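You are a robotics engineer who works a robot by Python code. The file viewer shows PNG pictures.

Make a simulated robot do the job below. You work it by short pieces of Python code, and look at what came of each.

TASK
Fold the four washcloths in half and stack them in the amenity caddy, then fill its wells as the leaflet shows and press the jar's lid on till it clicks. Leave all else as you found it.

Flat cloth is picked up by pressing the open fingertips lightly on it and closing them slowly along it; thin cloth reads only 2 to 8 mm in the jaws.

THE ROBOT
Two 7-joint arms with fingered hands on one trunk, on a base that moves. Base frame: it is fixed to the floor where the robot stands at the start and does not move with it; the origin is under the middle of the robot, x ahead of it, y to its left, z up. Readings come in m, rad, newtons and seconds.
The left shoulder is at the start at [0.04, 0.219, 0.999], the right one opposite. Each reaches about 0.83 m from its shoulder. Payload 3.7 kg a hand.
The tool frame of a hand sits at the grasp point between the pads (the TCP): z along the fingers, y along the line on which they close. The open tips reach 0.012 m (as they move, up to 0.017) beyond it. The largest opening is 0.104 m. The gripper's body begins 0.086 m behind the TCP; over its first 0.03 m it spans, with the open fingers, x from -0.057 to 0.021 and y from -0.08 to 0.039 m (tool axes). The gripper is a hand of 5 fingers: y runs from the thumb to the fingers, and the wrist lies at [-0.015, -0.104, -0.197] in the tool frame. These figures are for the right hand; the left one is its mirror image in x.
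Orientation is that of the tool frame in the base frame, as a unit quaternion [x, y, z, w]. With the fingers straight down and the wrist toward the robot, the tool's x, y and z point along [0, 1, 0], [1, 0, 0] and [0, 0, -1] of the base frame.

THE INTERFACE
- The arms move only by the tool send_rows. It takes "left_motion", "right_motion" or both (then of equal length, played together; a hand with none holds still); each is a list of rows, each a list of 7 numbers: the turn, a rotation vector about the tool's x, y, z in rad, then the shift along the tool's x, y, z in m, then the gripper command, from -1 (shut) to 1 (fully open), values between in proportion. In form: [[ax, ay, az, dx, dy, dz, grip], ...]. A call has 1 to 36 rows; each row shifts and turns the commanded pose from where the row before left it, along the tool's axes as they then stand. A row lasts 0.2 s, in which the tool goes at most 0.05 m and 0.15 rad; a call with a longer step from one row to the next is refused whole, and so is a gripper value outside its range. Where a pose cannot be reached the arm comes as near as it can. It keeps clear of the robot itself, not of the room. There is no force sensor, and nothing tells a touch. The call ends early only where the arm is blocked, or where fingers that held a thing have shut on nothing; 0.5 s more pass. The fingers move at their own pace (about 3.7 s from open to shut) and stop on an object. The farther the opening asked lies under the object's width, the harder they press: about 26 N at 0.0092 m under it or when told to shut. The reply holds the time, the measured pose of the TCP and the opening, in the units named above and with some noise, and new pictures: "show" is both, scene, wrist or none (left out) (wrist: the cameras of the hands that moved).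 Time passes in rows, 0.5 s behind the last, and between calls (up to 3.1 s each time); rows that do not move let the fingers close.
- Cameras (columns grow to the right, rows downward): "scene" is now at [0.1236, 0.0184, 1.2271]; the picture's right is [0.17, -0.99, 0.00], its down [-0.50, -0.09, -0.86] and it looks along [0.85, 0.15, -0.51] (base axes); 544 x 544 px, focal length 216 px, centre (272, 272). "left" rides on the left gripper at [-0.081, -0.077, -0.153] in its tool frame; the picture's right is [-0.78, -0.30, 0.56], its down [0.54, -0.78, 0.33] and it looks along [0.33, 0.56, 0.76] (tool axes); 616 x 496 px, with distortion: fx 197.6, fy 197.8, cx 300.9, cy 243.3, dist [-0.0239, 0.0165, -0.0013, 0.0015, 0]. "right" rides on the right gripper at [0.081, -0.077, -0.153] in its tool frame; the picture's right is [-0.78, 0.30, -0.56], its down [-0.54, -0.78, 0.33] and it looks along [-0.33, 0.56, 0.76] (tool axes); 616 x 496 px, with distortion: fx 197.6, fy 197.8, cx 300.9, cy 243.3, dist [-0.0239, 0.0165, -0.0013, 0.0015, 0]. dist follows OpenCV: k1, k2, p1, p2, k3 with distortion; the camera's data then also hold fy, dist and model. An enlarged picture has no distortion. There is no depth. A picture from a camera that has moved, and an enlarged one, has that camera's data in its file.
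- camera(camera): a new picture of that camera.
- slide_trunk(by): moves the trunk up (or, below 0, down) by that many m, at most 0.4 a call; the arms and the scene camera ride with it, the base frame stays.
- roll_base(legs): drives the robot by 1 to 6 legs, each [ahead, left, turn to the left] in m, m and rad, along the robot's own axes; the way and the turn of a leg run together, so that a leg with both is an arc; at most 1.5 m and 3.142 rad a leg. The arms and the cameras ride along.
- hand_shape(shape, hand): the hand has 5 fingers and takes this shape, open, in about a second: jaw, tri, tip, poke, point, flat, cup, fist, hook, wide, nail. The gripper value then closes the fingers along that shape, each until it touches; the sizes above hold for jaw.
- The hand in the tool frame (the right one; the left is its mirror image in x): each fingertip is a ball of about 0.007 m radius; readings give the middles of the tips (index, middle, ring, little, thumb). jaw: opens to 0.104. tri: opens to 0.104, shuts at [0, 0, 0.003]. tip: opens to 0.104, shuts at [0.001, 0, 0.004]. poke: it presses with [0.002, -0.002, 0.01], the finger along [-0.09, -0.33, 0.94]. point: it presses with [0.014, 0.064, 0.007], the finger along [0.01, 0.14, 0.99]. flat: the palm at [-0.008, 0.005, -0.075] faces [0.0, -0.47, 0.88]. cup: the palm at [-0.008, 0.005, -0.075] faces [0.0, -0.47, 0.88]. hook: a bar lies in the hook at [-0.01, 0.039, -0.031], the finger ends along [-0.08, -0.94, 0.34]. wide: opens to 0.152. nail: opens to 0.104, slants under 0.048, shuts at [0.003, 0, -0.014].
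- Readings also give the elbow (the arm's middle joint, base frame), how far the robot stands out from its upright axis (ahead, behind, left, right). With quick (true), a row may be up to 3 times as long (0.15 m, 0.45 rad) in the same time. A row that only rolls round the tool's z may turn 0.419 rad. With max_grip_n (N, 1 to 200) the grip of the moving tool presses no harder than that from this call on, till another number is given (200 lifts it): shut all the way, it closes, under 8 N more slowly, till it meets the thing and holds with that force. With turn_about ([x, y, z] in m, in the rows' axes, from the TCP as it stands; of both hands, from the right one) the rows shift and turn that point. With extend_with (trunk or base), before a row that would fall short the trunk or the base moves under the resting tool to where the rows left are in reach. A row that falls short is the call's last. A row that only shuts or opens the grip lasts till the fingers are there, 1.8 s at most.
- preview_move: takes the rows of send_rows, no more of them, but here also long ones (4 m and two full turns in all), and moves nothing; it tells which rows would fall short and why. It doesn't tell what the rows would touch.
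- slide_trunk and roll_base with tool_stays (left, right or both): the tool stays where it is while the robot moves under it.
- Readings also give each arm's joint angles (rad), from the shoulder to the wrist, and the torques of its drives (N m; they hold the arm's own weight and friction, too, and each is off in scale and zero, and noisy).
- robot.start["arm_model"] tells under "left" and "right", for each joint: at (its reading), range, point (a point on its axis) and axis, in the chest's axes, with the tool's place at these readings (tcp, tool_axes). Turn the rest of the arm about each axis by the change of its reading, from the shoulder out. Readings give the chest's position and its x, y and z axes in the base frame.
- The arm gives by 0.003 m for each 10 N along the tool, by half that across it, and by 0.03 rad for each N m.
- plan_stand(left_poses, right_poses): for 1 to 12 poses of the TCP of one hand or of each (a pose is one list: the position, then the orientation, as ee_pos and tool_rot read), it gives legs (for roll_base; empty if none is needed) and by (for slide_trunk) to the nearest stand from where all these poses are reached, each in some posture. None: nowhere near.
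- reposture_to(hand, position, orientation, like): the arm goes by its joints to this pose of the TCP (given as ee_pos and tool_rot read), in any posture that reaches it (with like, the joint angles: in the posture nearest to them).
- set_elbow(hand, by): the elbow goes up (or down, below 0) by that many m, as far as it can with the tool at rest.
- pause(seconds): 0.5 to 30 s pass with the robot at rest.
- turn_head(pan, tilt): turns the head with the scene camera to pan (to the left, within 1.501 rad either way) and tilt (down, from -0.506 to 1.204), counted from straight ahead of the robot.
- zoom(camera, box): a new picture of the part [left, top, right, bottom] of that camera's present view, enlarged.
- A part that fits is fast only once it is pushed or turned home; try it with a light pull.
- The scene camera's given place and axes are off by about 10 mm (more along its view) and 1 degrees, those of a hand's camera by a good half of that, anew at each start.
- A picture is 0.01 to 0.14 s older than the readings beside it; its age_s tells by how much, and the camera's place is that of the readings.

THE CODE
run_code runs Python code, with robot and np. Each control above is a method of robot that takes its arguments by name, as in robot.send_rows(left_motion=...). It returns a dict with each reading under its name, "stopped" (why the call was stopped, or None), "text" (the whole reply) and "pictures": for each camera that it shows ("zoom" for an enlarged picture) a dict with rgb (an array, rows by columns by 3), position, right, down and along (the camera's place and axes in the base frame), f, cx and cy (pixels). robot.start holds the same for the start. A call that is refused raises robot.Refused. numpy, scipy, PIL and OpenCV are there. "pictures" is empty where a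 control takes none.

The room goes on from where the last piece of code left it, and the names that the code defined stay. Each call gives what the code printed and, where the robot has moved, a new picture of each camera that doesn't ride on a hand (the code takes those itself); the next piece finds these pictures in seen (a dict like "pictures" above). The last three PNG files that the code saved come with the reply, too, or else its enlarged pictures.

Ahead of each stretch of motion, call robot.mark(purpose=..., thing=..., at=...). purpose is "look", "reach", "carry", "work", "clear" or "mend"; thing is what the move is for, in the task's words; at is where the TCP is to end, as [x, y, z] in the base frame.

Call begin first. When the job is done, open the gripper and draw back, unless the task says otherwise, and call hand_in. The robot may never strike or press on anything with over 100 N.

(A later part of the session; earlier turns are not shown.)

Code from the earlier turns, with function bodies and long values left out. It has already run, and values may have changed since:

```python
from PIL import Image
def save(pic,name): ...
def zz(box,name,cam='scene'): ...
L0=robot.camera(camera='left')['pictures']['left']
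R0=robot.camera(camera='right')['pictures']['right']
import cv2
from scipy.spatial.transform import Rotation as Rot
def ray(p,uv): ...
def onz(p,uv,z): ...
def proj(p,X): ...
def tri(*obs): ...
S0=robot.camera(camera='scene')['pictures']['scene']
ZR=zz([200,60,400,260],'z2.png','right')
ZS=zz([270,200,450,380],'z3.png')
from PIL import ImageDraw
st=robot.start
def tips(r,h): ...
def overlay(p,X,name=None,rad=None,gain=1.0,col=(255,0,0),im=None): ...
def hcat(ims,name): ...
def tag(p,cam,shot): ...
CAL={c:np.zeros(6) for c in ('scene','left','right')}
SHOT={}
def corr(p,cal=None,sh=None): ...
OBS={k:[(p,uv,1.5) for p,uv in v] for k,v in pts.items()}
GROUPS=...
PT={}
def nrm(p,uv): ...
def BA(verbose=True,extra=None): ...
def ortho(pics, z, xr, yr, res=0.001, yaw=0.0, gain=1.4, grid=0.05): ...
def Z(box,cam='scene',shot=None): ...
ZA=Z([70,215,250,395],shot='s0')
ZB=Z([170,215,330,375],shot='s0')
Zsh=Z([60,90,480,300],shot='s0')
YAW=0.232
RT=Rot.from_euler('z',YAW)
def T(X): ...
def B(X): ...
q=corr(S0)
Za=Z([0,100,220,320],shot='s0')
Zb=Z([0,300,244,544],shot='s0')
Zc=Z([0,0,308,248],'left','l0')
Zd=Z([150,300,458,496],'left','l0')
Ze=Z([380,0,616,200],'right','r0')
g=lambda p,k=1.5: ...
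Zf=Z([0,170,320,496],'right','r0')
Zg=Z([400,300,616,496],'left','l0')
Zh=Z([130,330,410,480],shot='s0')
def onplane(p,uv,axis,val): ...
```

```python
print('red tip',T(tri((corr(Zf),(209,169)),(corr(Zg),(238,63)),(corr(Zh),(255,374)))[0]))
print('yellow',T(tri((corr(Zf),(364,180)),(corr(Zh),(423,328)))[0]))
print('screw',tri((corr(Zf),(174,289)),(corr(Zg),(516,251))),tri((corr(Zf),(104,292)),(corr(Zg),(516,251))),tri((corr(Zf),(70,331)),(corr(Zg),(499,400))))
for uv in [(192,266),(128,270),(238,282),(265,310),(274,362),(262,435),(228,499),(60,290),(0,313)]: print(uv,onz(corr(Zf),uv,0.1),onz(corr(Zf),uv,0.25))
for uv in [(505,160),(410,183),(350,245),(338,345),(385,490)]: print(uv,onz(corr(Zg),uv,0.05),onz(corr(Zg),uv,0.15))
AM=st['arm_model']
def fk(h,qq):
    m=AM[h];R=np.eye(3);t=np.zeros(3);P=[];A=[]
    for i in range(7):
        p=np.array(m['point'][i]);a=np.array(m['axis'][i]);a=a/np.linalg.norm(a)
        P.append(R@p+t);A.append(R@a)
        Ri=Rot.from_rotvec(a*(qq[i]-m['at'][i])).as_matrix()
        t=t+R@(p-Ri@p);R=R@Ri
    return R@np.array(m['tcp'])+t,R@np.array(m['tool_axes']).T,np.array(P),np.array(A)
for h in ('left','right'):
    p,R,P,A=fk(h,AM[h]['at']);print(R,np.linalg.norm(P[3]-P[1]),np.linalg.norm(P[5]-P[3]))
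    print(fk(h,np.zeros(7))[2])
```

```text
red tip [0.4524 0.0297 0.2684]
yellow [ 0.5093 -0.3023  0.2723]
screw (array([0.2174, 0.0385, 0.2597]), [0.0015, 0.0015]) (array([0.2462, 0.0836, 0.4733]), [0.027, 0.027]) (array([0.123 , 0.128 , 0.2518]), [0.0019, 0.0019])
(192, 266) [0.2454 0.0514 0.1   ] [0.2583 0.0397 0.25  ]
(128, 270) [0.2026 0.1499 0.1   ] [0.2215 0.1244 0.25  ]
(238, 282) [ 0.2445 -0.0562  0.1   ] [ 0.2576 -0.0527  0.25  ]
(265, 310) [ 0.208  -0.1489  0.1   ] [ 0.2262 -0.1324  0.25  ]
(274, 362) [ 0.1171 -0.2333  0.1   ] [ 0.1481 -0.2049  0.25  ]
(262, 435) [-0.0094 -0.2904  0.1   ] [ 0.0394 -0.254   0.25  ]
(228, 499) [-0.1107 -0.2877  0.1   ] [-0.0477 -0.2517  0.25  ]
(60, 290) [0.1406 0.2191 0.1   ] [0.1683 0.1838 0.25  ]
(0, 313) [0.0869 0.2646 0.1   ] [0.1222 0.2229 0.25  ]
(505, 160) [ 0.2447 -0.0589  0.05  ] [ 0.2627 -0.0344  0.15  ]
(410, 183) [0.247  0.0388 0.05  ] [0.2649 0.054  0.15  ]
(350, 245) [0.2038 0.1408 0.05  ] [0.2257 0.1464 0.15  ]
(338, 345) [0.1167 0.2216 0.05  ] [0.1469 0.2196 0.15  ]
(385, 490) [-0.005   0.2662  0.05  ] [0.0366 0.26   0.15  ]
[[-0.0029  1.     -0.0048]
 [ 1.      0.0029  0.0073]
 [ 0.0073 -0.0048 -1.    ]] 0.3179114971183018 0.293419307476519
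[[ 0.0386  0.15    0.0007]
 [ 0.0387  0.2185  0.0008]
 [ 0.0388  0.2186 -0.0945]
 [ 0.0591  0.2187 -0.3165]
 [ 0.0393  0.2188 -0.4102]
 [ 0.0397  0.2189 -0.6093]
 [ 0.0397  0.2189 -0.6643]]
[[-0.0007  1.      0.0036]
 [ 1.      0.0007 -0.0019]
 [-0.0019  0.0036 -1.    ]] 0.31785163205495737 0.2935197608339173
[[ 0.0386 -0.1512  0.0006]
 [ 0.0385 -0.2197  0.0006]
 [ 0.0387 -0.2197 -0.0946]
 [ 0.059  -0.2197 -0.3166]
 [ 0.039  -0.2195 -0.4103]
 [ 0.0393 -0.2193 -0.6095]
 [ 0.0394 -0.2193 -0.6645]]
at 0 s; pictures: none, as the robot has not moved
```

```python
R0m=np.array([[0,1,0],[1,0,0],[0,0,-1.]])
def ori(yaw=0,pitch=0,roll=0):
    # table frame. yaw: fingers side turned to the left; pitch>0: tips ahead of the wrist; roll>0: wrist leans to the right
    return Rot.from_euler('z',yaw,degrees=True)*Rot.from_euler('y',-pitch,degrees=True)*Rot.from_euler('x',roll,degrees=True)*Rot.from_matrix(R0m)
print(ori(0,0,10).apply([0,0,-1]),ori(0,10,0).apply([0,0,-1]))
def ik(h,p,R,q0,wq=None,it=60):
    lo,hi=np.array(AM[h]['range']).T;q=np.array(q0,float)
    for _ in range(it):
        pp,RR,P,A=fk(h,q)
        e=np.r_[p-pp,0.3*Rot.from_matrix(R@RR.T).as_rotvec()]
        J=np.r_[np.cross(A,pp-P).T,0.3*A.T]
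        Jp=J.T@np.linalg.inv(J@J.T+1e-4*np.eye(6))
        dq=Jp@e
        if wq is not None and _<it-15:
            m=(q-(lo+hi)/2)/((hi-lo)/2)
            dq+=(np.eye(7)-Jp@J)@(-0.25*m**5*wq)
        dq*=min(1,0.3/np.abs(dq).max()) if np.abs(dq).max()>0 else 1
        q=np.clip(q+dq,lo+0.03,hi-0.03)
    return q,np.linalg.norm(e),fk(h,q)[2]
def reach(h,stand,pT,RTt,q0=None):
    u,v,hd,zc=stand;Rb=Rot.from_euler('z',hd)
    p=Rb.inv().apply(np.array(pT)-[u,v,zc]);R=(Rb.inv()*RTt).as_matrix()
    q,e,P=ik(h,p,R,AM[h]['at'] if q0 is None else q0,1.0)
    return q,e,Rb.apply(P[3])+[u,v,zc],Rb.apply(P[5])+[u,v,zc]
tests=[]
for nm,u,v,z in [('grey',.62,.04,.8),('greyup',.62,.04,.97),('cream',.88,.04,.8),('cadup',.53,-.285,.97),('cad',.66,-.285,.82)]:
    tests+= [(nm,'left',(u,v+.08,z),ori(-10,0,-7)),(nm,'right',(u,v-.08,z),ori(10,0,7))]
tests+=[('teal','left',(.62,.22,.8),ori()),('brown','left',(.88,.22,.8),ori()),('white','right',(.951,-.141,.865),ori(0,0,0)),('lid','right',(.95,-.355,.81),ori(0,0,0))]
for stand in [(.21,-.1,0.0,1.0),(.21,-.1,0.12,1.06)]:
    print(stand)
    for nm,h,p,R in tests:
        q,e,el,wr=reach(h,stand,p,R);print(nm,h,np.round(q,2),round(e,4),np.round(el,2),np.round(wr,2))
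print(proj(corr(S0),corr(R0)['position']),proj(corr(S0),corr(L0)['position']))
```

```text
[ 0.     -0.1736  0.9848] [-0.1736  0.      0.9848]
(0.21, -0.1, 0.0, 1.0)
grey left [ 0.91  1.21 -0.85  2.32  1.06 -1.27  0.9 ] 0.0 [0.36 0.41 0.93] [0.52 0.18 0.99]
grey right [ 1.63  0.28 -1.65  2.04  0.94 -1.42  1.7 ] 0.0 [ 0.56 -0.39  1.02] [ 0.52 -0.1   0.99]
greyup left [ 1.8   1.17 -1.21  2.15  1.55 -1.48  0.88] 0.0 [0.38 0.4  1.04] [0.52 0.18 1.16]
greyup right [ 2.08  0.28 -1.54  1.89  1.45 -1.4   1.53] 0.0 [ 0.52 -0.39  1.15] [ 0.52 -0.1   1.16]
cream left [ 1.25  0.56 -0.94  1.12  1.07 -1.18  0.28] 0.0 [0.52 0.27 0.92] [0.78 0.18 0.99]
cream right [ 1.48 -0.03 -1.37  0.77  1.05 -1.06  0.72] 0.0 [ 0.56 -0.29  0.98] [ 0.78 -0.1   0.99]
cadup left [ 2.22  0.12 -1.51  2.    1.55 -1.43  1.82] 0.0 [0.5  0.14 1.19] [ 0.43 -0.15  1.16]
cadup right [ 1.84  1.48 -1.1   2.37  1.76 -1.52  0.82] 0.0 [ 0.29 -0.63  1.02] [ 0.43 -0.42  1.16]
cad left [ 1.61  0.15 -1.57  1.79  0.97 -1.41  1.56] 0.0 [0.57 0.14 1.01] [ 0.56 -0.15  1.01]
cad right [ 1.37  1.3  -1.3   2.13  1.24 -1.09  0.75] 0.0 [ 0.35 -0.62  0.99] [ 0.56 -0.42  1.01]
teal left [ 0.69  1.42 -0.65  2.28  1.04 -1.24  0.86] 0.0 [0.3  0.43 0.97] [0.52 0.24 1.  ]
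brown left [ 1.25  0.67 -0.94  1.11  0.95 -1.21  0.32] 0.0 [0.5  0.3  0.93] [0.78 0.24 1.  ]
white right [ 1.63 -0.09 -1.4   0.36  1.13 -1.11  0.51] 0.0128 [ 0.56 -0.27  1.02] [ 0.83 -0.16  1.06]
lid right [ 1.5   0.33 -1.24  0.53  1.15 -1.03  0.21] 0.0 [ 0.55 -0.4   0.99] [ 0.85 -0.37  1.01]
(0.21, -0.1, 0.12, 1.06)
grey left [ 0.83  1.   -0.95  2.2   0.88 -1.21  0.82] 0.0 [0.33 0.4  0.94] [0.52 0.18 0.99]
grey right [ 1.4   0.41 -1.64  2.11  0.71 -1.5   1.74] 0.0 [ 0.58 -0.38  1.01] [ 0.52 -0.1   0.99]
greyup left [ 1.58  1.04 -1.19  2.16  1.38 -1.37  0.88] 0.0 [0.37 0.41 1.07] [0.52 0.18 1.16]
greyup right [ 1.98  0.41 -1.62  2.07  1.3  -1.42  1.7 ] 0.0 [ 0.56 -0.39  1.18] [ 0.52 -0.1   1.16]
cream left [ 1.21  0.33 -0.94  0.89  1.02 -1.06  0.14] 0.0 [0.5  0.24 0.96] [0.78 0.18 0.99]
cream right [ 1.35  0.18 -1.36  0.98  0.91 -1.04  0.86] 0.0 [ 0.59 -0.31  1.  ] [ 0.78 -0.1   0.99]
cadup left [ 2.08 -0.01 -1.56  2.02  1.37 -1.38  1.87] 0.0 [0.5  0.13 1.22] [ 0.43 -0.15  1.16]
cadup right [ 1.57  1.83 -1.03  2.48  1.68 -1.31  0.77] 0.0284 [ 0.25 -0.63  1.07] [ 0.44 -0.44  1.17]
cad left [ 1.38  0.01 -1.53  1.68  0.77 -1.39  1.44] 0.0 [0.53 0.14 1.  ] [ 0.56 -0.15  1.01]
cad right [ 1.16  1.5  -1.32  2.2   1.08 -0.9   0.84] 0.0 [ 0.35 -0.62  1.05] [ 0.56 -0.42  1.01]
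teal left [ 0.74  1.18 -0.84  2.17  0.85 -1.21  0.81] 0.0 [0.29 0.42 0.97] [0.52 0.24 1.  ]
brown left [ 1.21  0.43 -0.93  0.89  0.88 -1.08  0.21] 0.0 [0.49 0.27 0.97] [0.78 0.24 1.  ]
white right [ 1.5   0.14 -1.34  0.62  0.97 -1.12  0.66] 0.0 [ 0.59 -0.3   1.04] [ 0.85 -0.16  1.06]
lid right [ 1.36  0.59 -1.27  0.81  1.09 -0.97  0.38] 0.0 [ 0.56 -0.44  1.01] [ 0.85 -0.37  1.01]
[[374.4876 216.9625]] [[201.8559 225.9924]]
at 0 s; pictures: none, as the robot has not moved
```

```python
t=B([0.205,-0.16,0])[:2];th=YAW+0.10
V=np.array([[np.sin(th),-(1-np.cos(th))],[1-np.cos(th),np.sin(th)]])/th
d=np.linalg.solve(V,t);print(t,d)
robot.mark(purpose='reach',thing='washcloths',at=[float(x) for x in B([0.69,0.176,0.957])])
r=robot.roll_base(legs=[[float(d[0]),float(d[1]),float(th)]]);print(r['text'])
r=robot.turn_head(pan=0.0,tilt=0.85);LAST=r
print(T(r['left_elbow']),T(r['left_ee_pos']),T(r['right_ee_pos']),T(r['chest position']))
```

```text
[ 0.2363 -0.1086] [ 0.2161 -0.1468]
clock: 2.5
left_ee_pos: [0.63, 0.3316, 0.9572]
left_tool_rot: [0.579, 0.815, -0.002, -0.005]
left_width: 0.1036
left_shape: jaw
left_fingertips: [[-0.0058, 0.0585, 0.003], [0.0109, 0.0586, 0.0038], [0.0286, 0.06, 0.0003], [0.0427, 0.0576, -0.0188], [-0.0008, -0.0592, 0.0023]]
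left_joint angles: [1.302, 0.841, -0.63, 1.803, 1.049, -1.847, 0.609]
left_joint torques: [13.83, 3.0, 6.04, 0.05, -0.37, 0.66, -0.07]
left_elbow: [0.333, 0.4, 0.9559]
right_ee_pos: [0.6619, -0.0785, 1.0158]
right_tool_rot: [0.58, 0.815, -0.001, 0.001]
right_width: 0.1036
right_shape: jaw
right_fingertips: [[0.006, 0.0579, 0.0034], [-0.0111, 0.0596, 0.0043], [-0.0283, 0.0593, 0.0005], [-0.0429, 0.0572, -0.0191], [-0.0005, -0.0583, 0.0021]]
right_joint angles: [2.07, 0.682, -1.356, 2.042, 1.522, -1.731, 1.34]
right_joint torques: [12.17, -0.41, 4.9, -2.7, -0.57, 0.08, -0.08]
right_elbow: [0.6191, -0.4017, 1.1272]
trunk travel left (down, up): [-0.236, 0.235]
robot x, y, heading: [0.2336, -0.1062, 0.328]
stands out: [0.59, 0.42, 0.53, 0.47]
chest position: [0.2375, -0.1057, 0.9988]
chest axes: [[0.9454, 0.3258, -0.0013], [-0.3258, 0.9454, -0.0006], [0.001, 0.001, 1.0]]
head pan, tilt: [0.173, 0.527]
[0.416  0.3127 0.9559] [0.6896 0.1779 0.9571] [ 0.6264 -0.2287  1.0157] [ 0.2069 -0.1575  0.9988]
at 4 s; pictures: scene
```

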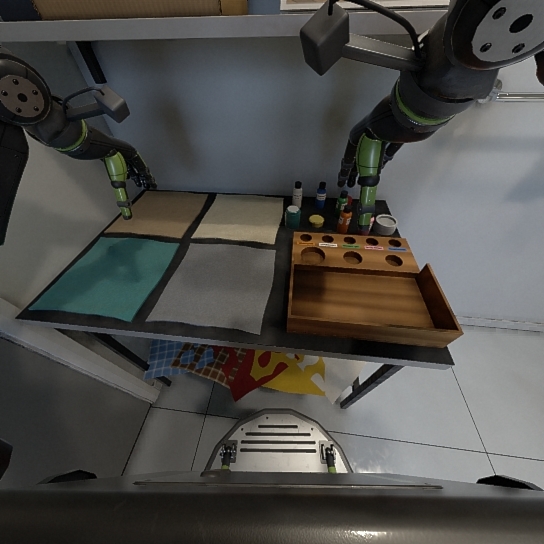

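```python
def C(cam,shot): return tag(robot.camera(camera=cam)['pictures'][cam],cam,shot)
S1=C('scene','s1');L1=C('left','l1');R1=C('right','r1')
S1a=Z([275,165,475,365],shot='s1');S1b=Z([120,170,300,350],shot='s1');S1c=Z([20,165,220,365],shot='s1')
hcat([g(S1a),g(S1b)],'a.png');hcat([g(L1),g(R1)],'b.png')
ortho([S1,S1c,S1b,S1a],0.792,(0.4,1.1),(-0.55,0.55),yaw=YAW).save('o.png')
```

```text
at 4 s; pictures: a.png, b.png, o.png
```

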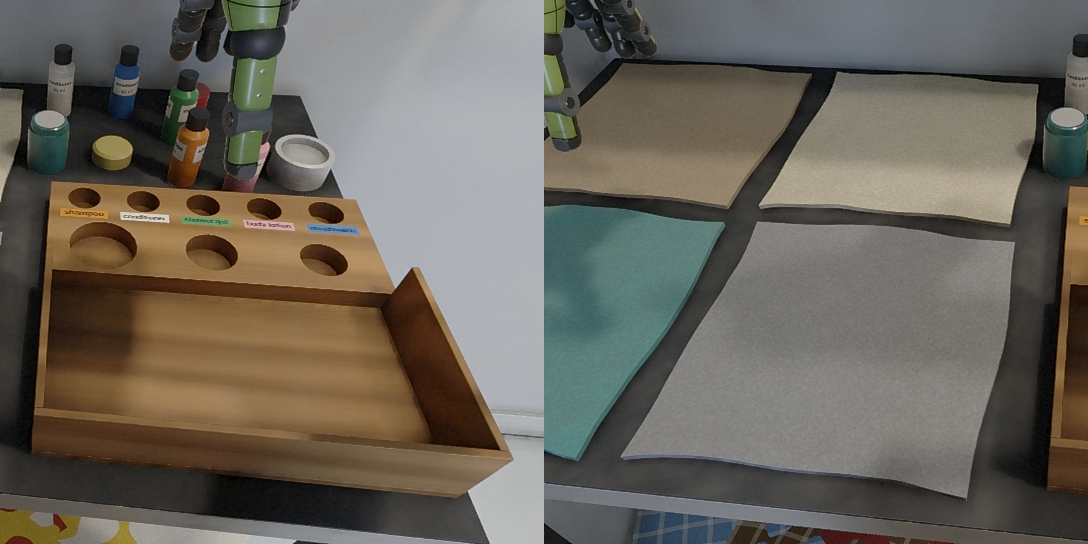

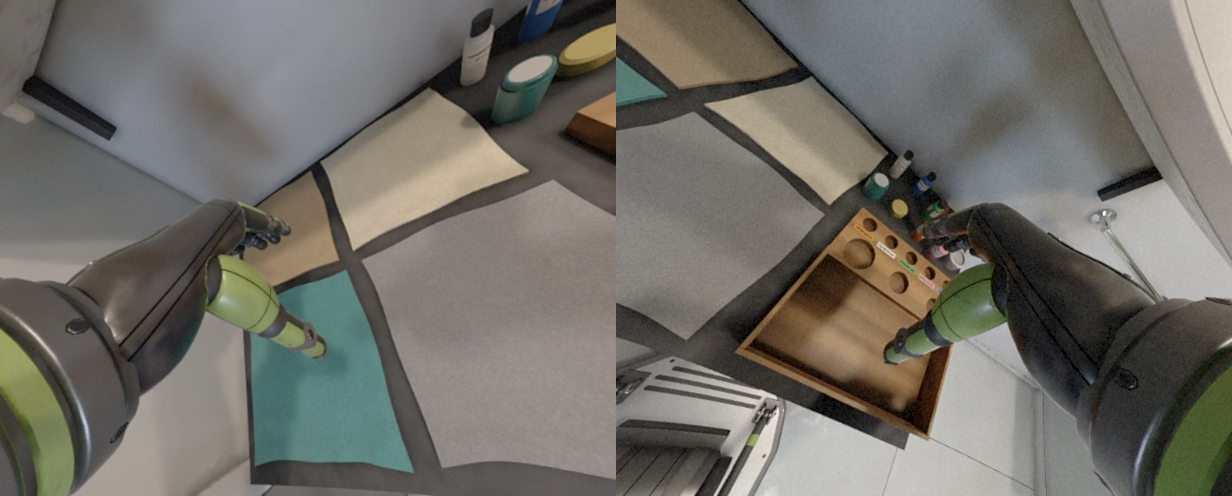

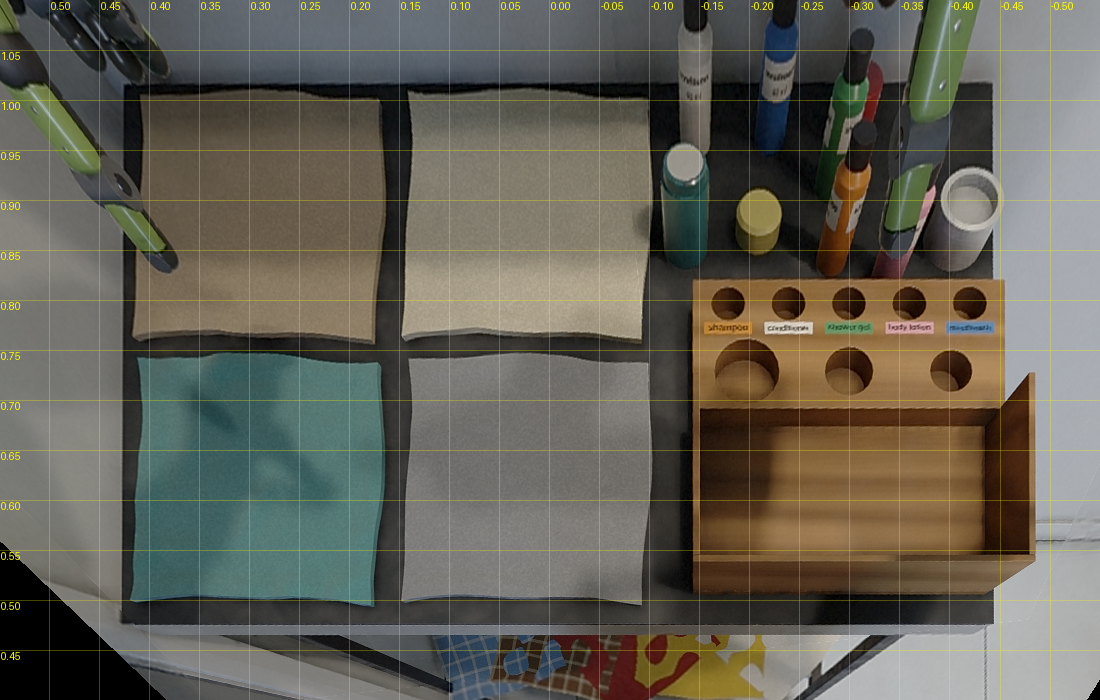

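```python
def add(p,d,s=1.5):
    for k,uv in d.items(): OBS.setdefault(k,[]).append((p,uv,s))
add(S1a,dict(w1=(84.5,198),w2=(143,201.5),w3=(203,205),w4=(264,209),w5=(326,213),Wd=(103.5,245),Wj=(211.5,252),Wr=(324,260),caddy_fl_top=(51,181),caddy_fr_top=(356,200),c_nr_top=(513,459),c_nl_top=(34,414),c_nl_bot=(31,454),jar_top=(48,120),soap=(112,147),white=(63,47),blue=(130,48),green=(189,73),orange=(199,112),floor_fr=(380,307)))
add(ZS,dict(w4=(274,231),c_nr_top=(518,361),c_nl_top=(159,375),c_nl_bot=(153,423),orange=(206,164),floor_fr=(388,293)))
add(ZR,dict(w4=(352,290),w5=(388,314),Wr=(374,347),caddy_fr_top=(407,313),c_nl_top=(122,388),c_nl_bot=(103,418),orange=(342,183)))
add(S1b,dict(cream_nl=(216,205),cream_nr=(464,222),cream_fr=(495,84),cream_fl=(293,72),grey_fl=(213,222),grey_fr=(471,242),grey_nl=(77,457),grey_nr=(422,496),teal_fr=(180,223),teal_nr=(34,459),brown_nr=(184,204)))
add(L1,dict(cream_fr=(429,87),cream_nr=(528,171),grey_fr=(553,180),cream_fl=(321,162),cream_nl=(354,250),grey_fl=(362,260),grey_nl=(442,467),teal_nr=(413,472),teal_nl=(255,465),teal_fr=(345,270),brown_nr=(339,260),jar_top=(530,69)),1.0)
add(R1,dict(grey_nr=(70,338),grey_fr=(209,214),cream_nr=(214,204),grey_fl=(78,112),cream_nl=(89,104),cream_fl=(196,77),cream_fr=(272,153),w1=(253,225),w2=(275,241),w3=(295,257.5),w4=(314,273),Wd=(243,254),Wj=(282,283),c_nl_top=(119,351),c_nr_top=(313,440),wall_far=(209,250),jar_top=(265,180),soap=(284,207)),1.0)
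GROUPS[:]=[(['cream_nr','grey_fr','cream_fr','grey_nr','teal_nr','grey_nl','grey_fl','teal_nl','cream_nl','cream_fl','teal_fr','brown_nr'],0.001),(['caddy_fl_top','caddy_fr_top','w1','w2','w3','w4','w5','Wr','Wd','Wj'],0.0005),(['white','blue','green','orange'],0.001),(['c_nr_top','c_nl_top','wall_far'],0.0005)]
BA()
for k,v in PT.items(): print(k,T(v))
```

```text
cost 37.537368590860105 371
scene [-0.008  -0.0179 -0.0004 -0.0061  0.0003  0.0021]
left [ 0.0062  0.0031 -0.0141  0.0038  0.0014 -0.0028]
right [-0.0057  0.0027 -0.0072  0.0002 -0.0007  0.0057]
l0 [-0.0027 -0.0022  0.0011  0.0001 -0.0006  0.0004]
l1 [-0.0003 -0.0004  0.      0.      0.     -0.0004]
r0 [-0.0014  0.0008 -0.001   0.     -0.0005 -0.0002]
r1 [-0.0009  0.0013  0.0007 -0.0002 -0.0004 -0.0015]
s0 [-0.0005 -0.0008  0.0007 -0.     -0.0001 -0.0002]
s1 [ 0.0003  0.001  -0.0007  0.0001  0.0002  0.0002]
cream_nr [0.7657 0.0879 0.788 ] [[-1.3, -1.5], [-0.5, -1.0], [-0.3, -0.5], [1.6, 2.2], [0.0, 0.1], [-1.0, 0.7]]
grey_fr [0.7445 0.0757 0.7883] [[-0.6, -0.5], [-0.1, 1.1], [0.0, 0.5], [-0.4, -0.2], [-0.1, -0.4], [-0.5, 0.3]]
cream_fr [1.0046 0.1359 0.788 ] [[-0.3, -0.6], [0.0, -0.2], [0.1, 0.4], [-0.5, 0.4], [0.2, -0.0], [0.1, -0.2]]
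caddy_fl_top [0.8076 0.0441 0.8113] [[0.2, -0.9], [-1.7, -0.8], [0.5, -0.0], [0.3, 0.3]]
w1 [0.7932 0.0063 0.8114] [[0.1, -0.0], [-0.5, 0.6], [0.3, 0.1], [-0.5, -0.3], [0.6, -0.2]]
w2 [ 0.8065 -0.0497  0.8114] [[-0.3, -0.2], [-0.5, -0.5], [0.4, 0.1], [-0.2, -0.2], [0.1, 1.0]]
w3 [ 0.8196 -0.1057  0.8113] [[-0.2, -0.7], [-0.2, -0.4], [-0.2, 0.2], [-0.5, 0.1], [0.1, 0.5]]
Wd [ 0.7334 -0.0263  0.8116] [[-0.7, 0.5], [0.9, 1.2], [0.4, 0.3], [-0.4, 0.4], [0.4, -0.0]]
Wj [ 0.7559 -0.1207  0.8114] [[-0.1, -0.5], [-0.0, 0.2], [-0.5, 0.6], [-0.3, 0.8], [0.4, -0.4]]
jar_top [0.8691 0.066  0.8414] [[0.3, 0.5], [0.0, -0.3], [-0.0, -0.5], [1.0, -0.5], [0.1, 0.3], [-0.2, -0.0]]
soap [ 0.8986 -0.0011  0.8014] [[-0.3, -0.2], [0.2, -0.3], [-0.0, 0.2], [0.3, 0.4], [-0.4, 0.1]]
white [0.9709 0.081  0.8695] [[-0.2, 0.6], [0.4, 0.6], [0.5, -0.8], [-0.4, 0.0]]
blue [0.9926 0.0089 0.8693] [[0.6, 0.7], [0.5, -0.3], [0.5, -1.2], [-0.4, 0.0]]
green [ 0.9591 -0.0606  0.8692] [[0.6, 0.4], [0.6, 0.4], [-0.2, -1.1], [-0.5, -0.4]]
wall_far [0.6857 0.0162 0.8452] [[1.9, 1.2], [-1.0, 0.6], [2.1, -4.5]]
grey_nr [0.5046 0.0276 0.7883] [[0.4, -0.1], [-0.0, -0.0], [-0.9, 0.6], [0.4, -0.0]]
teal_nr [0.442  0.2921 0.7878] [[-0.1, -0.3], [0.5, 0.5], [-1.0, -0.7], [0.5, -0.1]]
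grey_nl [0.4532 0.2633 0.7882] [[-0.4, 1.1], [0.3, 0.5], [0.7, -0.4], [-0.1, 0.2]]
grey_fl [0.6933 0.3123 0.7882] [[0.2, -0.0], [0.4, 0.3], [0.1, 0.7], [0.5, -0.8], [-0.5, 0.5], [-0.1, 0.0]]
teal_nl [0.3915 0.5309 0.7885] [[1.2, 0.1], [-1.1, 0.5], [0.0, -0.4]]
w4 [ 0.8331 -0.1624  0.8114] [[0.0, -0.2], [0.0, -0.3], [-0.2, 0.3], [-0.1, 0.0]]
w5 [ 0.8458 -0.2186  0.8114] [[0.1, 0.0], [-0.1, -0.1]]
Wr [ 0.7794 -0.216   0.8114] [[-0.3, -0.3], [0.2, 0.5]]
caddy_fr_top [ 0.8753 -0.2458  0.8114] [[-0.5, -0.1], [0.8, 0.4]]
c_nr_top [ 0.5974 -0.3117  0.8451] [[0.7, -0.8], [-0.1, 0.6], [-0.9, -0.1]]
c_nl_top [ 0.5288 -0.0213  0.8449] [[0.3, 0.1], [0.1, 0.1], [0.5, -1.5], [-0.4, 0.4]]
c_nl_bot [ 0.5256 -0.022   0.7931] [[-0.1, -0.8], [0.1, 0.0], [-0.2, 0.8]]
orange [ 0.8855 -0.0801  0.8692] [[-0.2, 0.4], [0.8, -1.2], [-0.6, -0.1]]
floor_fr [ 0.7592 -0.2715  0.7894] [[1.2, 0.7], [-1.9, -0.4]]
cream_nl [0.7147 0.3234 0.7883] [[0.1, -0.5], [-0.5, 0.3], [-0.0, 0.6]]
cream_fl [0.9548 0.3727 0.7882] [[0.8, 0.1], [-0.3, 0.1], [-0.3, -0.1]]
teal_fr [0.6821 0.3422 0.7879] [[-0.6, -0.8], [0.6, 0.1]]
brown_nr [0.7039 0.3524 0.7884] [[-0.1, 1.0], [-0.2, -0.6]]
cream_nr [ 0.7654 -0.0905  0.788 ]
grey_fr [ 0.742  -0.0975  0.7883]
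cream_fr [ 1.0089 -0.0987  0.788 ]
caddy_fl_top [ 0.7961 -0.1428  0.8113]
w1 [ 0.7734 -0.1762  0.8114]
w2 [ 0.7735 -0.2338  0.8114]
w3 [ 0.7734 -0.2913  0.8113]
Wd [ 0.7077 -0.1942  0.8116]
Wj [ 0.7079 -0.2912  0.8114]
jar_top [ 0.861  -0.1356  0.8414]
soap [ 0.8743 -0.2077  0.8014]
white [ 0.9635 -0.1444  0.8695]
blue [ 0.968  -0.2195  0.8693]
green [ 0.9195 -0.2795  0.8692]
wall_far [ 0.671  -0.1418  0.8452]
grey_nr [ 0.4974 -0.0892  0.7883]
teal_nr [0.4973 0.1827 0.7878]
grey_nl [0.5016 0.152  0.7882]
grey_fl [0.7466 0.1445 0.7882]
teal_nl [0.5031 0.4267 0.7885]
w4 [ 0.7735 -0.3496  0.8114]
w5 [ 0.7729 -0.4072  0.8114]
Wr [ 0.7088 -0.3894  0.8114]
caddy_fr_top [ 0.7953 -0.4405  0.8114]
c_nr_top [ 0.5097 -0.4408  0.8451]
c_nl_top [ 0.5097 -0.1423  0.8449]
c_nl_bot [ 0.5064 -0.1422  0.7931]
orange [ 0.8434 -0.2815  0.8692]
floor_fr [ 0.6764 -0.4388  0.7894]
cream_nl [0.7699 0.1504 0.7883]
cream_fl [1.0149 0.1432 0.7882]
teal_fr [0.7425 0.1762 0.7879]
brown_nr [0.7661 0.1812 0.7884]
at 4 s; pictures: none, as the robot has not moved
```

```python
from scipy.interpolate import PchipInterpolator, CubicHermiteSpline
CMD={}
def meas(r,h): return T(np.array(r[h+'_ee_pos'])),RT.inv()*Rot.from_quat(r[h+'_tool_rot'])
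def sync(r,hs=('left','right')):
    for h in hs:
        p,R=meas(r,h);CMD[h]=[p,R,CMD[h][2] if h in CMD else 1.0]
sync(LAST)
def G(w): return float(np.clip(w/0.104*2-1,-1,1))
def plan(keys,v=0.036,w=0.11,n=None,ease=True):
    # keys: {hand:[(pos,Rot or None,grip or None),...]}, table frame. v: m per row (number or one per segment)
    hs=list(keys);m=len(keys[hs[0]]);K={}
    for h in hs:
        k=[list(CMD[h])]
        for p,R,gp in keys[h]: k.append([k[-1][0] if p is None else np.array(p,float),k[-1][1] if R is None else R,k[-1][2] if gp is None else gp])
        K[h]=k
    vs=v if isinstance(v,(list,tuple)) else [v]*m
    ns=[]
    for i in range(m):
        x=1
        for h in hs:
            a,b=K[h][i],K[h][i+1]
            x=max(x,np.linalg.norm(b[0]-a[0])/vs[i],(a[1].inv()*b[1]).magnitude()/w)
        ns.append(int(np.ceil(x-1e-6)) if n is None or n[i] is None else n[i])
    while True:
        t=np.r_[0,np.cumsum(ns)];tt=np.arange(t[-1]+1);out={};bad=set();poses={}
        for h in hs:
            k=K[h];Y=np.array([np.r_[a[0],(k[0][1].inv()*a[1]).as_rotvec()] for a in k])
            D=PchipInterpolator(t,Y).derivative()(t)
            if ease: D[0]=(Y[1]-Y[0])/ns[0]*0.5;D[-1]=(Y[-1]-Y[-2])/ns[-1]*0.3
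            y=CubicHermiteSpline(t,Y,D)(tt);gp=np.interp(tt,t,[a[2] for a in k])
            Rs=[k[0][1]*Rot.from_rotvec(a[3:]) for a in y];rows=[]
            for j in range(1,len(tt)):
                a=(Rs[j-1].inv()*Rs[j]).as_rotvec();d=Rs[j-1].inv().apply(y[j,:3]-y[j-1,:3])
                if np.linalg.norm(a)>0.148 or np.linalg.norm(d)>0.0495: bad.add(int(np.searchsorted(t,j)-1))
                rows.append([float(x) for x in np.r_[a,d,gp[j]]])
            out[h+'_motion']=rows;poses[h]=[(y[j,:3],Rs[j],gp[j]) for j in range(len(tt))]
        if not bad: return out,poses
        for i in bad: ns[i]+=1
def report(r,hs):
    for h in hs:
        p,R=meas(r,h)
        print(h,'p',p,'err',np.round((p-CMD[h][0])*1000,1),'rot',np.round(np.degrees((R*CMD[h][1].inv()).as_rotvec()),1),'w',r[h+'_width'],'elb',np.round(T(r[h+'_elbow']),2),'q',np.round(r[h+'_joint angles'],2).tolist())
    print('t',r['clock'],'stopped',r['stopped'],'chest z',r['chest position'][2])
def go(keys,v=0.036,w=0.11,n=None,ease=True,quiet=False,**kw):
    global LAST
    rows,poses=plan(keys,v,w,n,ease);N=len(next(iter(rows.values())))
    for i in range(0,N,36):
        r=robot.send_rows(**{k:x[i:i+36] for k,x in rows.items()},**kw);LAST=r
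        for h in keys: CMD[h]=list(poses[h][min(i+36,N)])
        if r['stopped']:
            report(r,keys);print(r['text']);raise RuntimeError('stopped: '+str(r['stopped']))
    if not quiet: report(r,keys)
    return r
def pv(keys,**kw):
    rows,poses=plan(keys,**kw);print(len(next(iter(rows.values()))),'rows:',robot.preview_move(**{k:x[:36] for k,x in rows.items()})['text'])
def mark(pu,th,p): robot.mark(purpose=pu,thing=th,at=[float(x) for x in B(p)])
for yw,rl in [(0,5),(5,6),(8,7),(10,10)]:
    print(yw,rl)
    pv({'left':[((.624,.107,.80),ori(-yw,0,-rl),G(.06))],'right':[((.621,-.053,.80),ori(yw,0,rl),G(.06))]})
```

```text
0 5
8 rows: every row is in reach
left fingertips at the last pose, as now bent (base frame): [[0.64, 0.254, 0.799], [0.637, 0.27, 0.796], [0.634, 0.288, 0.799], [0.627, 0.303, 0.816], [0.525, 0.233, 0.799]]
right fingertips at the last pose, as now bent (base frame): [[0.671, 0.11, 0.798], [0.676, 0.094, 0.796], [0.68, 0.077, 0.798], [0.682, 0.06, 0.816], [0.558, 0.077, 0.799]]
5 6
8 rows: every row is in reach
left fingertips at the last pose, as now bent (base frame): [[0.64, 0.249, 0.799], [0.639, 0.265, 0.796], [0.638, 0.283, 0.798], [0.632, 0.299, 0.816], [0.524, 0.238, 0.799]]
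right fingertips at the last pose, as now bent (base frame): [[0.669, 0.115, 0.798], [0.675, 0.099, 0.796], [0.681, 0.083, 0.798], [0.684, 0.066, 0.815], [0.56, 0.072, 0.799]]
8 7
8 rows: every row is in reach
left fingertips at the last pose, as now bent (base frame): [[0.64, 0.246, 0.799], [0.64, 0.262, 0.796], [0.639, 0.28, 0.798], [0.635, 0.297, 0.815], [0.523, 0.241, 0.799]]
right fingertips at the last pose, as now bent (base frame): [[0.668, 0.118, 0.798], [0.675, 0.102, 0.795], [0.681, 0.086, 0.797], [0.685, 0.069, 0.814], [0.561, 0.07, 0.799]]
10 10
8 rows: every row is in reach
left fingertips at the last pose, as now bent (base frame): [[0.64, 0.243, 0.799], [0.641, 0.26, 0.795], [0.641, 0.277, 0.796], [0.636, 0.295, 0.812], [0.523, 0.243, 0.799]]
right fingertips at the last pose, as now bent (base frame): [[0.667, 0.119, 0.799], [0.674, 0.105, 0.795], [0.681, 0.089, 0.796], [0.686, 0.071, 0.812], [0.561, 0.068, 0.799]]
at 4 s; pictures: scene
```

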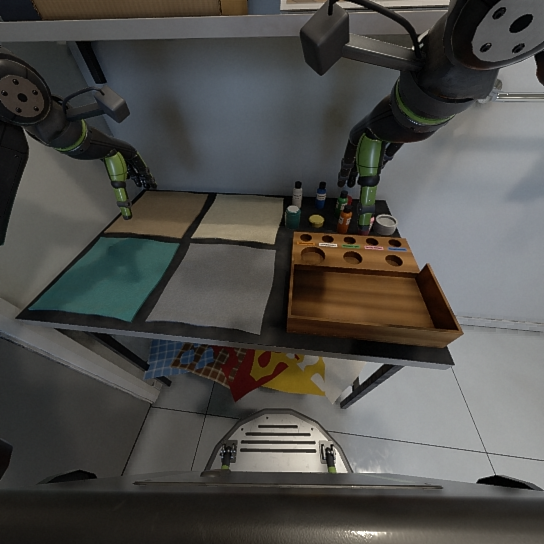

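```python
OL,OR_=ori(-7,-1,-7),ori(7,-1,7)
mark('reach','grey washcloth',(.622,.027,.80))
r=go({'left':[((.635,.12,.89),OL,G(.06)),((.624,.107,.822),OL,G(.06))],'right':[((.621,-.075,.90),OR_,G(.06)),((.621,-.053,.822),OR_,G(.06))]},v=[.036,.02])
print(r['left_fingertips'],r['right_fingertips'],r['left_joint torques'],r['right_joint torques'])
L2=C('left','l2');R2=C('right','r2');hcat([g(L2),g(R2)],'b.png')
```

```text
left p [0.6235 0.1058 0.8229] err [-0.5 -1.2  0.9] rot [-0. -0. -0.] w 0.0601 elb [0.34 0.34 0.89] q [0.82, 1.01, -0.58, 2.18, 1.1, -1.49, 0.7]
right p [ 0.6199 -0.0535  0.8227] err [-1.1 -0.5  0.7] rot [-0.1 -0.2 -0.3] w 0.0601 elb [ 0.58 -0.39  1.04] q [1.72, 0.22, -1.64, 1.98, 1.04, -1.49, 1.82]
t 7.0 stopped None chest z 0.998
[[-0.0063, 0.0369, 0.0047], [0.011, 0.0372, 0.0038], [0.0272, 0.0378, -0.0001], [0.0421, 0.0388, -0.0118], [-0.0003, -0.0377, 0.0026]] [[0.006, 0.0369, 0.0043], [-0.0111, 0.037, 0.0037], [-0.0271, 0.0381, -0.0003], [-0.0425, 0.0385, -0.0127], [0.0003, -0.0381, 0.0032]] [10.67, 5.3, 6.12, 0.5, -0.46, 0.59, 0.0] [14.27, 1.33, 6.07, -1.06, -0.55, -0.12, -0.15]
at 7 s; pictures: scene, b.png
```

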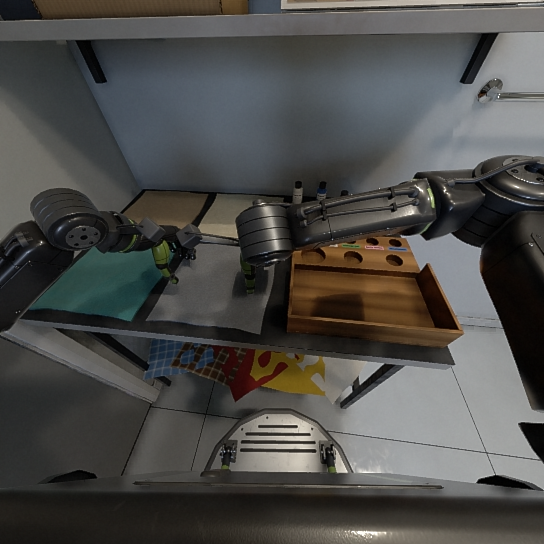

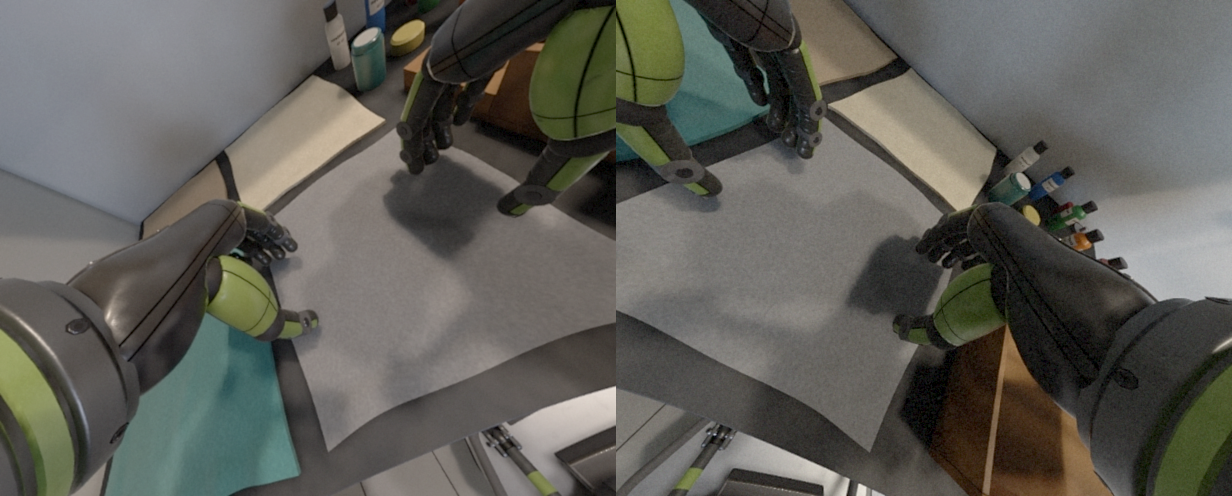

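```python
add(L2,dict(cream_fr=(314,74),cream_nr=(385,121),cream_fl=(229,157),grey_nl=(328,450),teal_nr=(300,474),jar_top=(366,39),soap=(408,34)),1.0)
add(R2,dict(cream_fl=(296,68),cream_nl=(211,107),cream_fr=(380,149),grey_nr=(254,451)),1.0)
BA(False);print(CAL,SHOT['l2'],SHOT['r2'])
for k in ['grey_nl','grey_nr','grey_fl','grey_fr','w3']: print(k,T(PT[k]))
Za=Z([380,100,560,240],'left','l2');Zb=Z([50,90,230,230],'right','r2')
hcat([overlay(corr(Za),tips(r,'right'),rad=.007,gain=1.6),overlay(corr(Zb),tips(r,'left'),rad=.007,gain=1.6)],'a.png')
print(T(tips(r,'left')),T(tips(r,'right')))
```

```text
{'scene': array([-0.0081, -0.0171, -0.0002, -0.0065,  0.0004,  0.0021]), 'left': array([ 0.0078, -0.0018, -0.0146,  0.005 ,  0.0016, -0.0031]), 'right': array([-0.0079,  0.0028, -0.0063,  0.0001, -0.0012,  0.0055])} [ 0.0032 -0.0045  0.0019  0.0006 -0.0002  0.0008] [-0.0003  0.0028 -0.0024 -0.0008  0.0001 -0.0002]
grey_nl [0.5021 0.1521 0.7877]
grey_nr [ 0.4977 -0.0892  0.7878]
grey_fl [0.7471 0.1445 0.7877]
grey_fr [ 0.7424 -0.0976  0.7878]
w3 [ 0.774  -0.2917  0.8106]
[[0.6592 0.0945 0.8184]
 [0.6616 0.1116 0.8172]
 [0.6643 0.128  0.8191]
 [0.6674 0.1439 0.8288]
 [0.586  0.1098 0.821 ]] [[ 0.6558 -0.0428  0.8187]
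 [ 0.6578 -0.0597  0.8172]
 [ 0.6608 -0.0758  0.8192]
 [ 0.6633 -0.0924  0.8297]
 [ 0.582  -0.0572  0.8201]]
at 7 s; pictures: a.png
```

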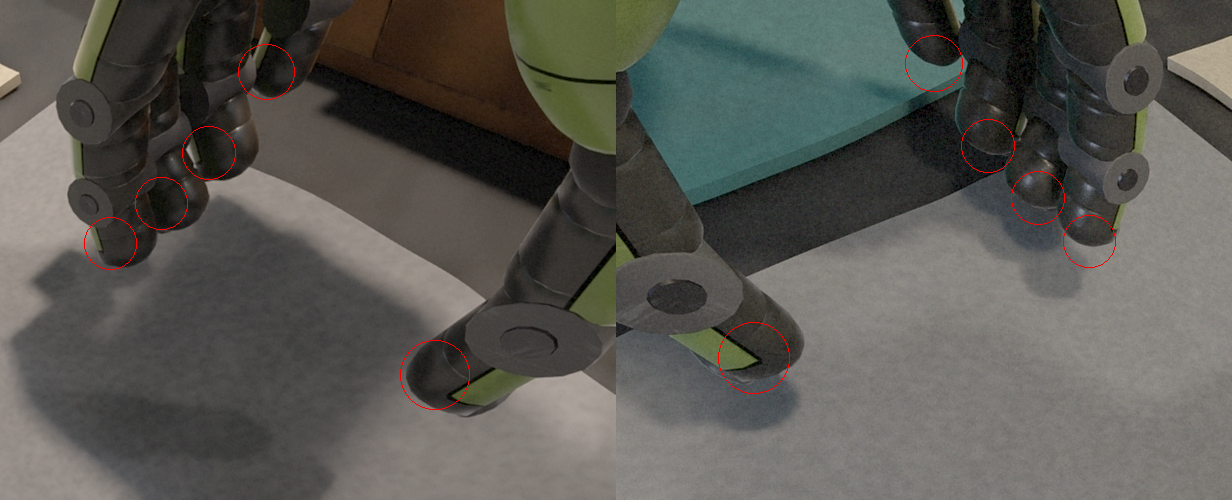

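```python
def force(r,r0,h):
    q=np.array(r[h+'_joint angles']);p,R,P,A=fk(h,q)
    J=np.cross(A,p-P) # 7x3
    dt=np.array(r[h+'_joint torques'])-np.array(r0[h+'_joint torques'])
    F=-np.linalg.lstsq(J,dt,rcond=None)[0]
    return np.round(T(np.array(r['chest axes']).T@F),1)
OL,OR_=ori(-7,1.5,-7),ori(7,1.5,7)
r0=LAST
for z in (0.801,0.796):
    r=go({'left':[((.6245,.107,z),OL,None)],'right':[((.622,-.053,z),OR_,None)]},v=.008)
    for h in ('left','right'): print(h,force(r,r0,h),r[h+'_joint torques'],T(tips(r,h))[:,2],r[h+'_fingertips'])
Za=Z([380,100,560,240],'left','l3');Zb=Z([50,90,230,230],'right','r3');hcat([g(Za),g(Zb)],'a.png')
```

```text
left p [0.6241 0.1055 0.8024] err [-0.4 -1.5  1.4] rot [-0.1 -0.2 -0.1] w 0.0601 elb [0.32 0.34 0.88] q [0.72, 1.04, -0.58, 2.22, 1.03, -1.38, 0.71]
right p [ 0.6211 -0.0531  0.8022] err [-0.9 -0.1  1.2] rot [ 0.2 -0.  -0.1] w 0.0601 elb [ 0.58 -0.39  1.03] q [1.69, 0.22, -1.7, 2.0, 0.94, -1.47, 1.88]
t 7.9 stopped None chest z 0.999
left [ 4.1 -2.7 -1.5] [10.01, 7.0, 6.5, 0.92, -0.38, 0.75, -0.01] [0.7996 0.7984 0.8003 0.8101 0.7987] [[-0.0063, 0.0369, 0.0047], [0.011, 0.0372, 0.0038], [0.0272, 0.0378, -0.0001], [0.0421, 0.0388, -0.0118], [-0.0003, -0.0377, 0.0026]]
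right [ 1.5  1.6 -1.2] [14.47, 1.52, 5.95, -0.38, -0.61, -0.11, -0.1] [0.7997 0.7981 0.8001 0.8105 0.798 ] [[0.006, 0.0369, 0.0043], [-0.0111, 0.037, 0.0037], [-0.0271, 0.0381, -0.0003], [-0.0425, 0.0385, -0.0127], [0.0003, -0.0381, 0.0032]]
left p [0.6233 0.1054 0.7968] err [-1.2 -1.6  0.8] rot [-0.2 -0.  -0.1] w 0.0601 elb [0.32 0.34 0.88] q [0.71, 1.04, -0.58, 2.22, 1.02, -1.36, 0.71]
right p [ 0.6212 -0.0535  0.7976] err [-0.8 -0.5  1.6] rot [ 0.2 -0.  -0.1] w 0.0601 elb [ 0.58 -0.39  1.03] q [1.68, 0.22, -1.71, 2.0, 0.93, -1.47, 1.88]
t 8.3 stopped None chest z 0.999
left [ 3.9 -3.9 -1.2] [9.77, 7.6, 6.65, 0.5, -0.49, 0.84, -0.05] [0.7939 0.7927 0.7945 0.8043 0.7932] [[-0.0063, 0.0369, 0.0047], [0.011, 0.0372, 0.0038], [0.0272, 0.0378, -0.0001], [0.0421, 0.0388, -0.0118], [-0.0003, -0.0377, 0.0026]]
right [ 1.4 -0.2  0.5] [13.91, 0.64, 5.82, -0.5, -0.38, -0.13, -0.12] [0.7951 0.7935 0.7955 0.8059 0.7934] [[0.006, 0.0369, 0.0043], [-0.0111, 0.037, 0.0037], [-0.0271, 0.0381, -0.0003], [-0.0425, 0.0385, -0.0127], [0.0003, -0.0381, 0.0032]]
at 8 s; pictures: scene, a.png
```

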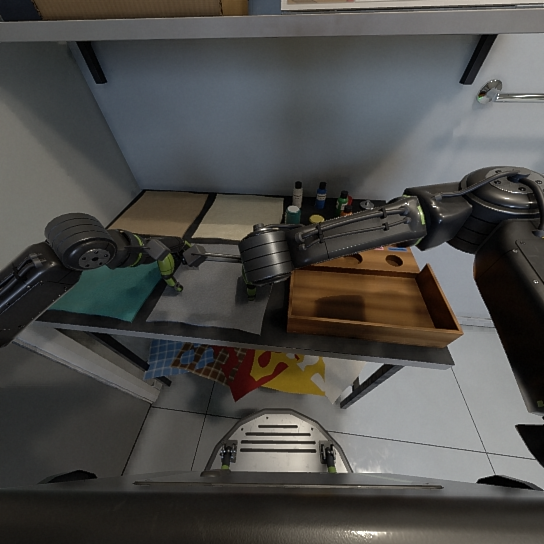

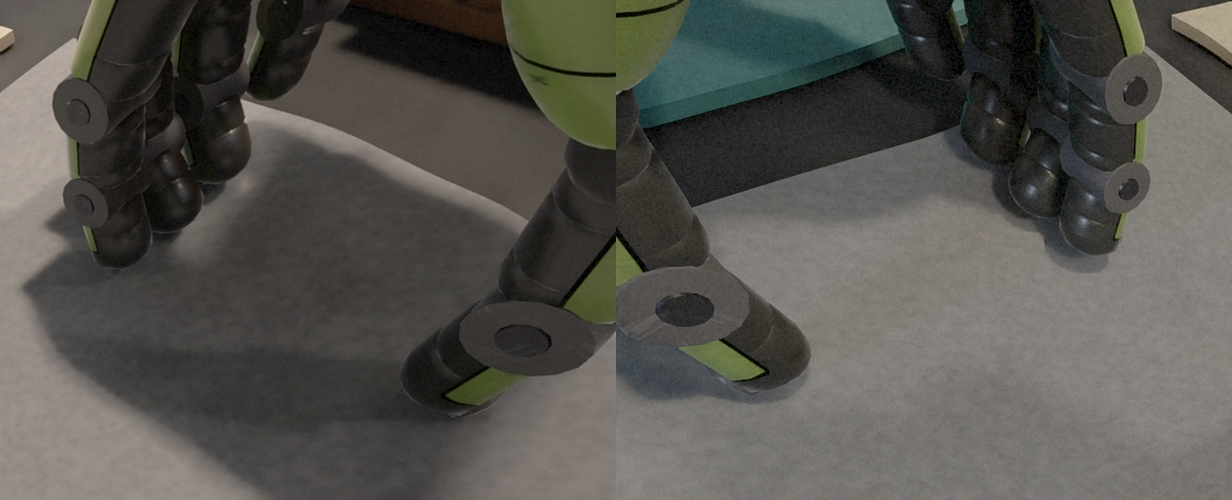

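```python
r0=LAST
r=go({'left':[((.6245,.107,.792),OL,None)],'right':[((.622,-.053,.7928),OR_,None)]},v=.008)
for h in ('left','right'): print(h,force(r,r0,h),r[h+'_joint torques'],T(tips(r,h))[:,2],r[h+'_fingertips'])
Za=Z([380,100,560,240],'left','l3');Zb=Z([50,90,230,230],'right','r3');hcat([g(Za),g(Zb)],'a.png')
```

```text
left p [0.6237 0.1056 0.7937] err [-0.8 -1.4  1.7] rot [-0.1 -0.2 -0.1] w 0.0601 elb [0.32 0.34 0.88] q [0.7, 1.04, -0.58, 2.21, 1.01, -1.35, 0.71]
right p [ 0.6213 -0.0535  0.7966] err [-0.7 -0.5  3.8] rot [ 0.2 -0.2 -0.1] w 0.0601 elb [ 0.58 -0.39  1.03] q [1.68, 0.22, -1.71, 2.0, 0.93, -1.47, 1.88]
t 8.9 stopped None chest z 0.9991
left [-2.6  2.4  2.4] [9.29, 6.05, 6.34, 0.18, -0.22, 0.55, -0.15] [0.7909 0.7897 0.7916 0.8014 0.79  ] [[-0.0063, 0.0369, 0.0047], [0.011, 0.0372, 0.0038], [0.0272, 0.0378, -0.0001], [0.0421, 0.0388, -0.0118], [-0.0003, -0.0377, 0.0026]]
right [-0.4 -0.7  5.4] [11.74, 0.45, 4.25, -0.4, 0.02, -0.13, -0.21] [0.7942 0.7926 0.7943 0.805  0.7923] [[0.006, 0.0369, 0.0043], [-0.0111, 0.037, 0.0037], [-0.0273, 0.0368, 0.0], [-0.0425, 0.0385, -0.0127], [0.0003, -0.0381, 0.0032]]
at 9 s; pictures: scene, a.png
```

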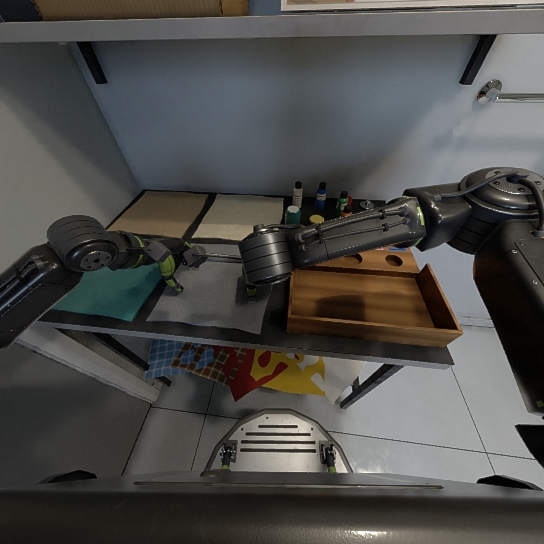

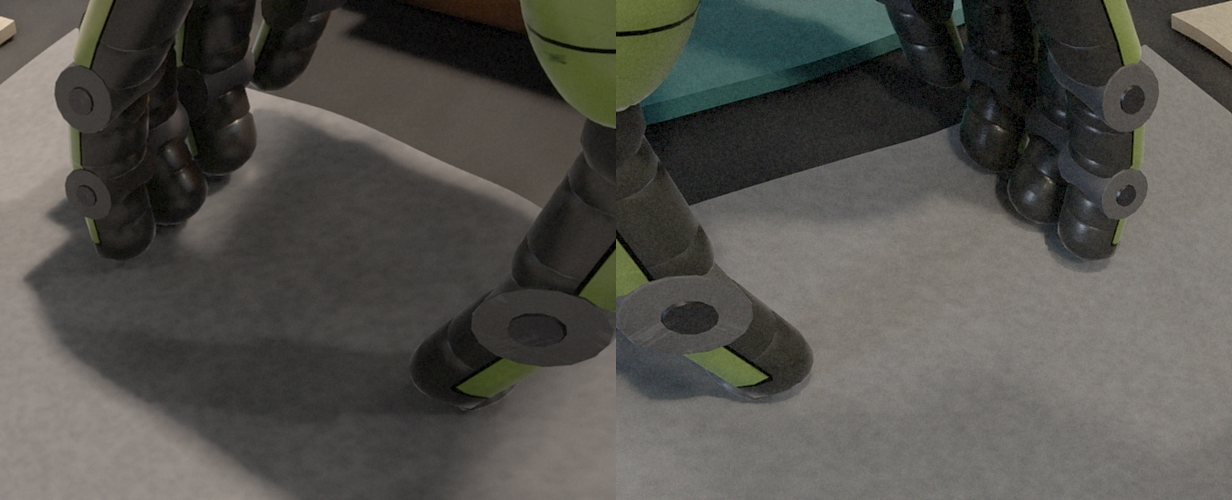

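```python
mark('work','fold the grey washcloth',(.622,.027,.793))
r=go({'left':[((.6245,.107,.7905),OL,G(.052)),(None,None,-1),(None,None,-1)],'right':[(None,None,G(.052)),(None,None,-1),(None,None,-1)]},n=[2,11,1])
for h in ('left','right'): print(h,force(r,r0,h),r[h+'_joint torques'],T(tips(r,h))[:,2],r[h+'_fingertips'])
L2=C('left','l4');R2=C('right','r4');hcat([g(L2),g(R2)],'b.png')
```

```text
left p [0.6244 0.1052 0.7929] err [-0.1 -1.8  2.4] rot [-0.2 -0.3 -0.1] w 0.0063 elb [0.32 0.34 0.88] q [0.7, 1.04, -0.58, 2.21, 1.01, -1.35, 0.71]
right p [ 0.6231 -0.0531  0.7974] err [ 1.1 -0.1  4.6] rot [ 0.3 -0.4 -0.1] w 0.0007 elb [ 0.58 -0.39  1.03] q [1.68, 0.22, -1.71, 2.0, 0.92, -1.47, 1.88]
t 13.3 stopped None chest z 0.9991
left [-0.8  0.3  4.4] [8.37, 7.18, 5.22, -0.25, -0.17, -0.02, -0.12] [0.79   0.7891 0.7892 0.7996 0.7962] [[-0.0054, 0.0096, 0.0039], [0.0116, 0.0104, 0.0027], [0.0267, 0.0072, 0.0006], [0.0429, 0.0076, -0.0119], [-0.0012, 0.004, -0.0031]]
right [2.2 1.  5.9] [11.15, 0.21, 3.58, 0.48, 0.84, 0.0, -0.26] [0.7931 0.7936 0.7934 0.8044 0.7977] [[0.0054, 0.0124, 0.0054], [-0.0102, 0.0093, 0.0029], [-0.0283, 0.0048, 0.0006], [-0.0436, 0.0052, -0.0124], [0.0018, 0.0039, 0.0001]]
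at 14 s; pictures: scene, b.png
```

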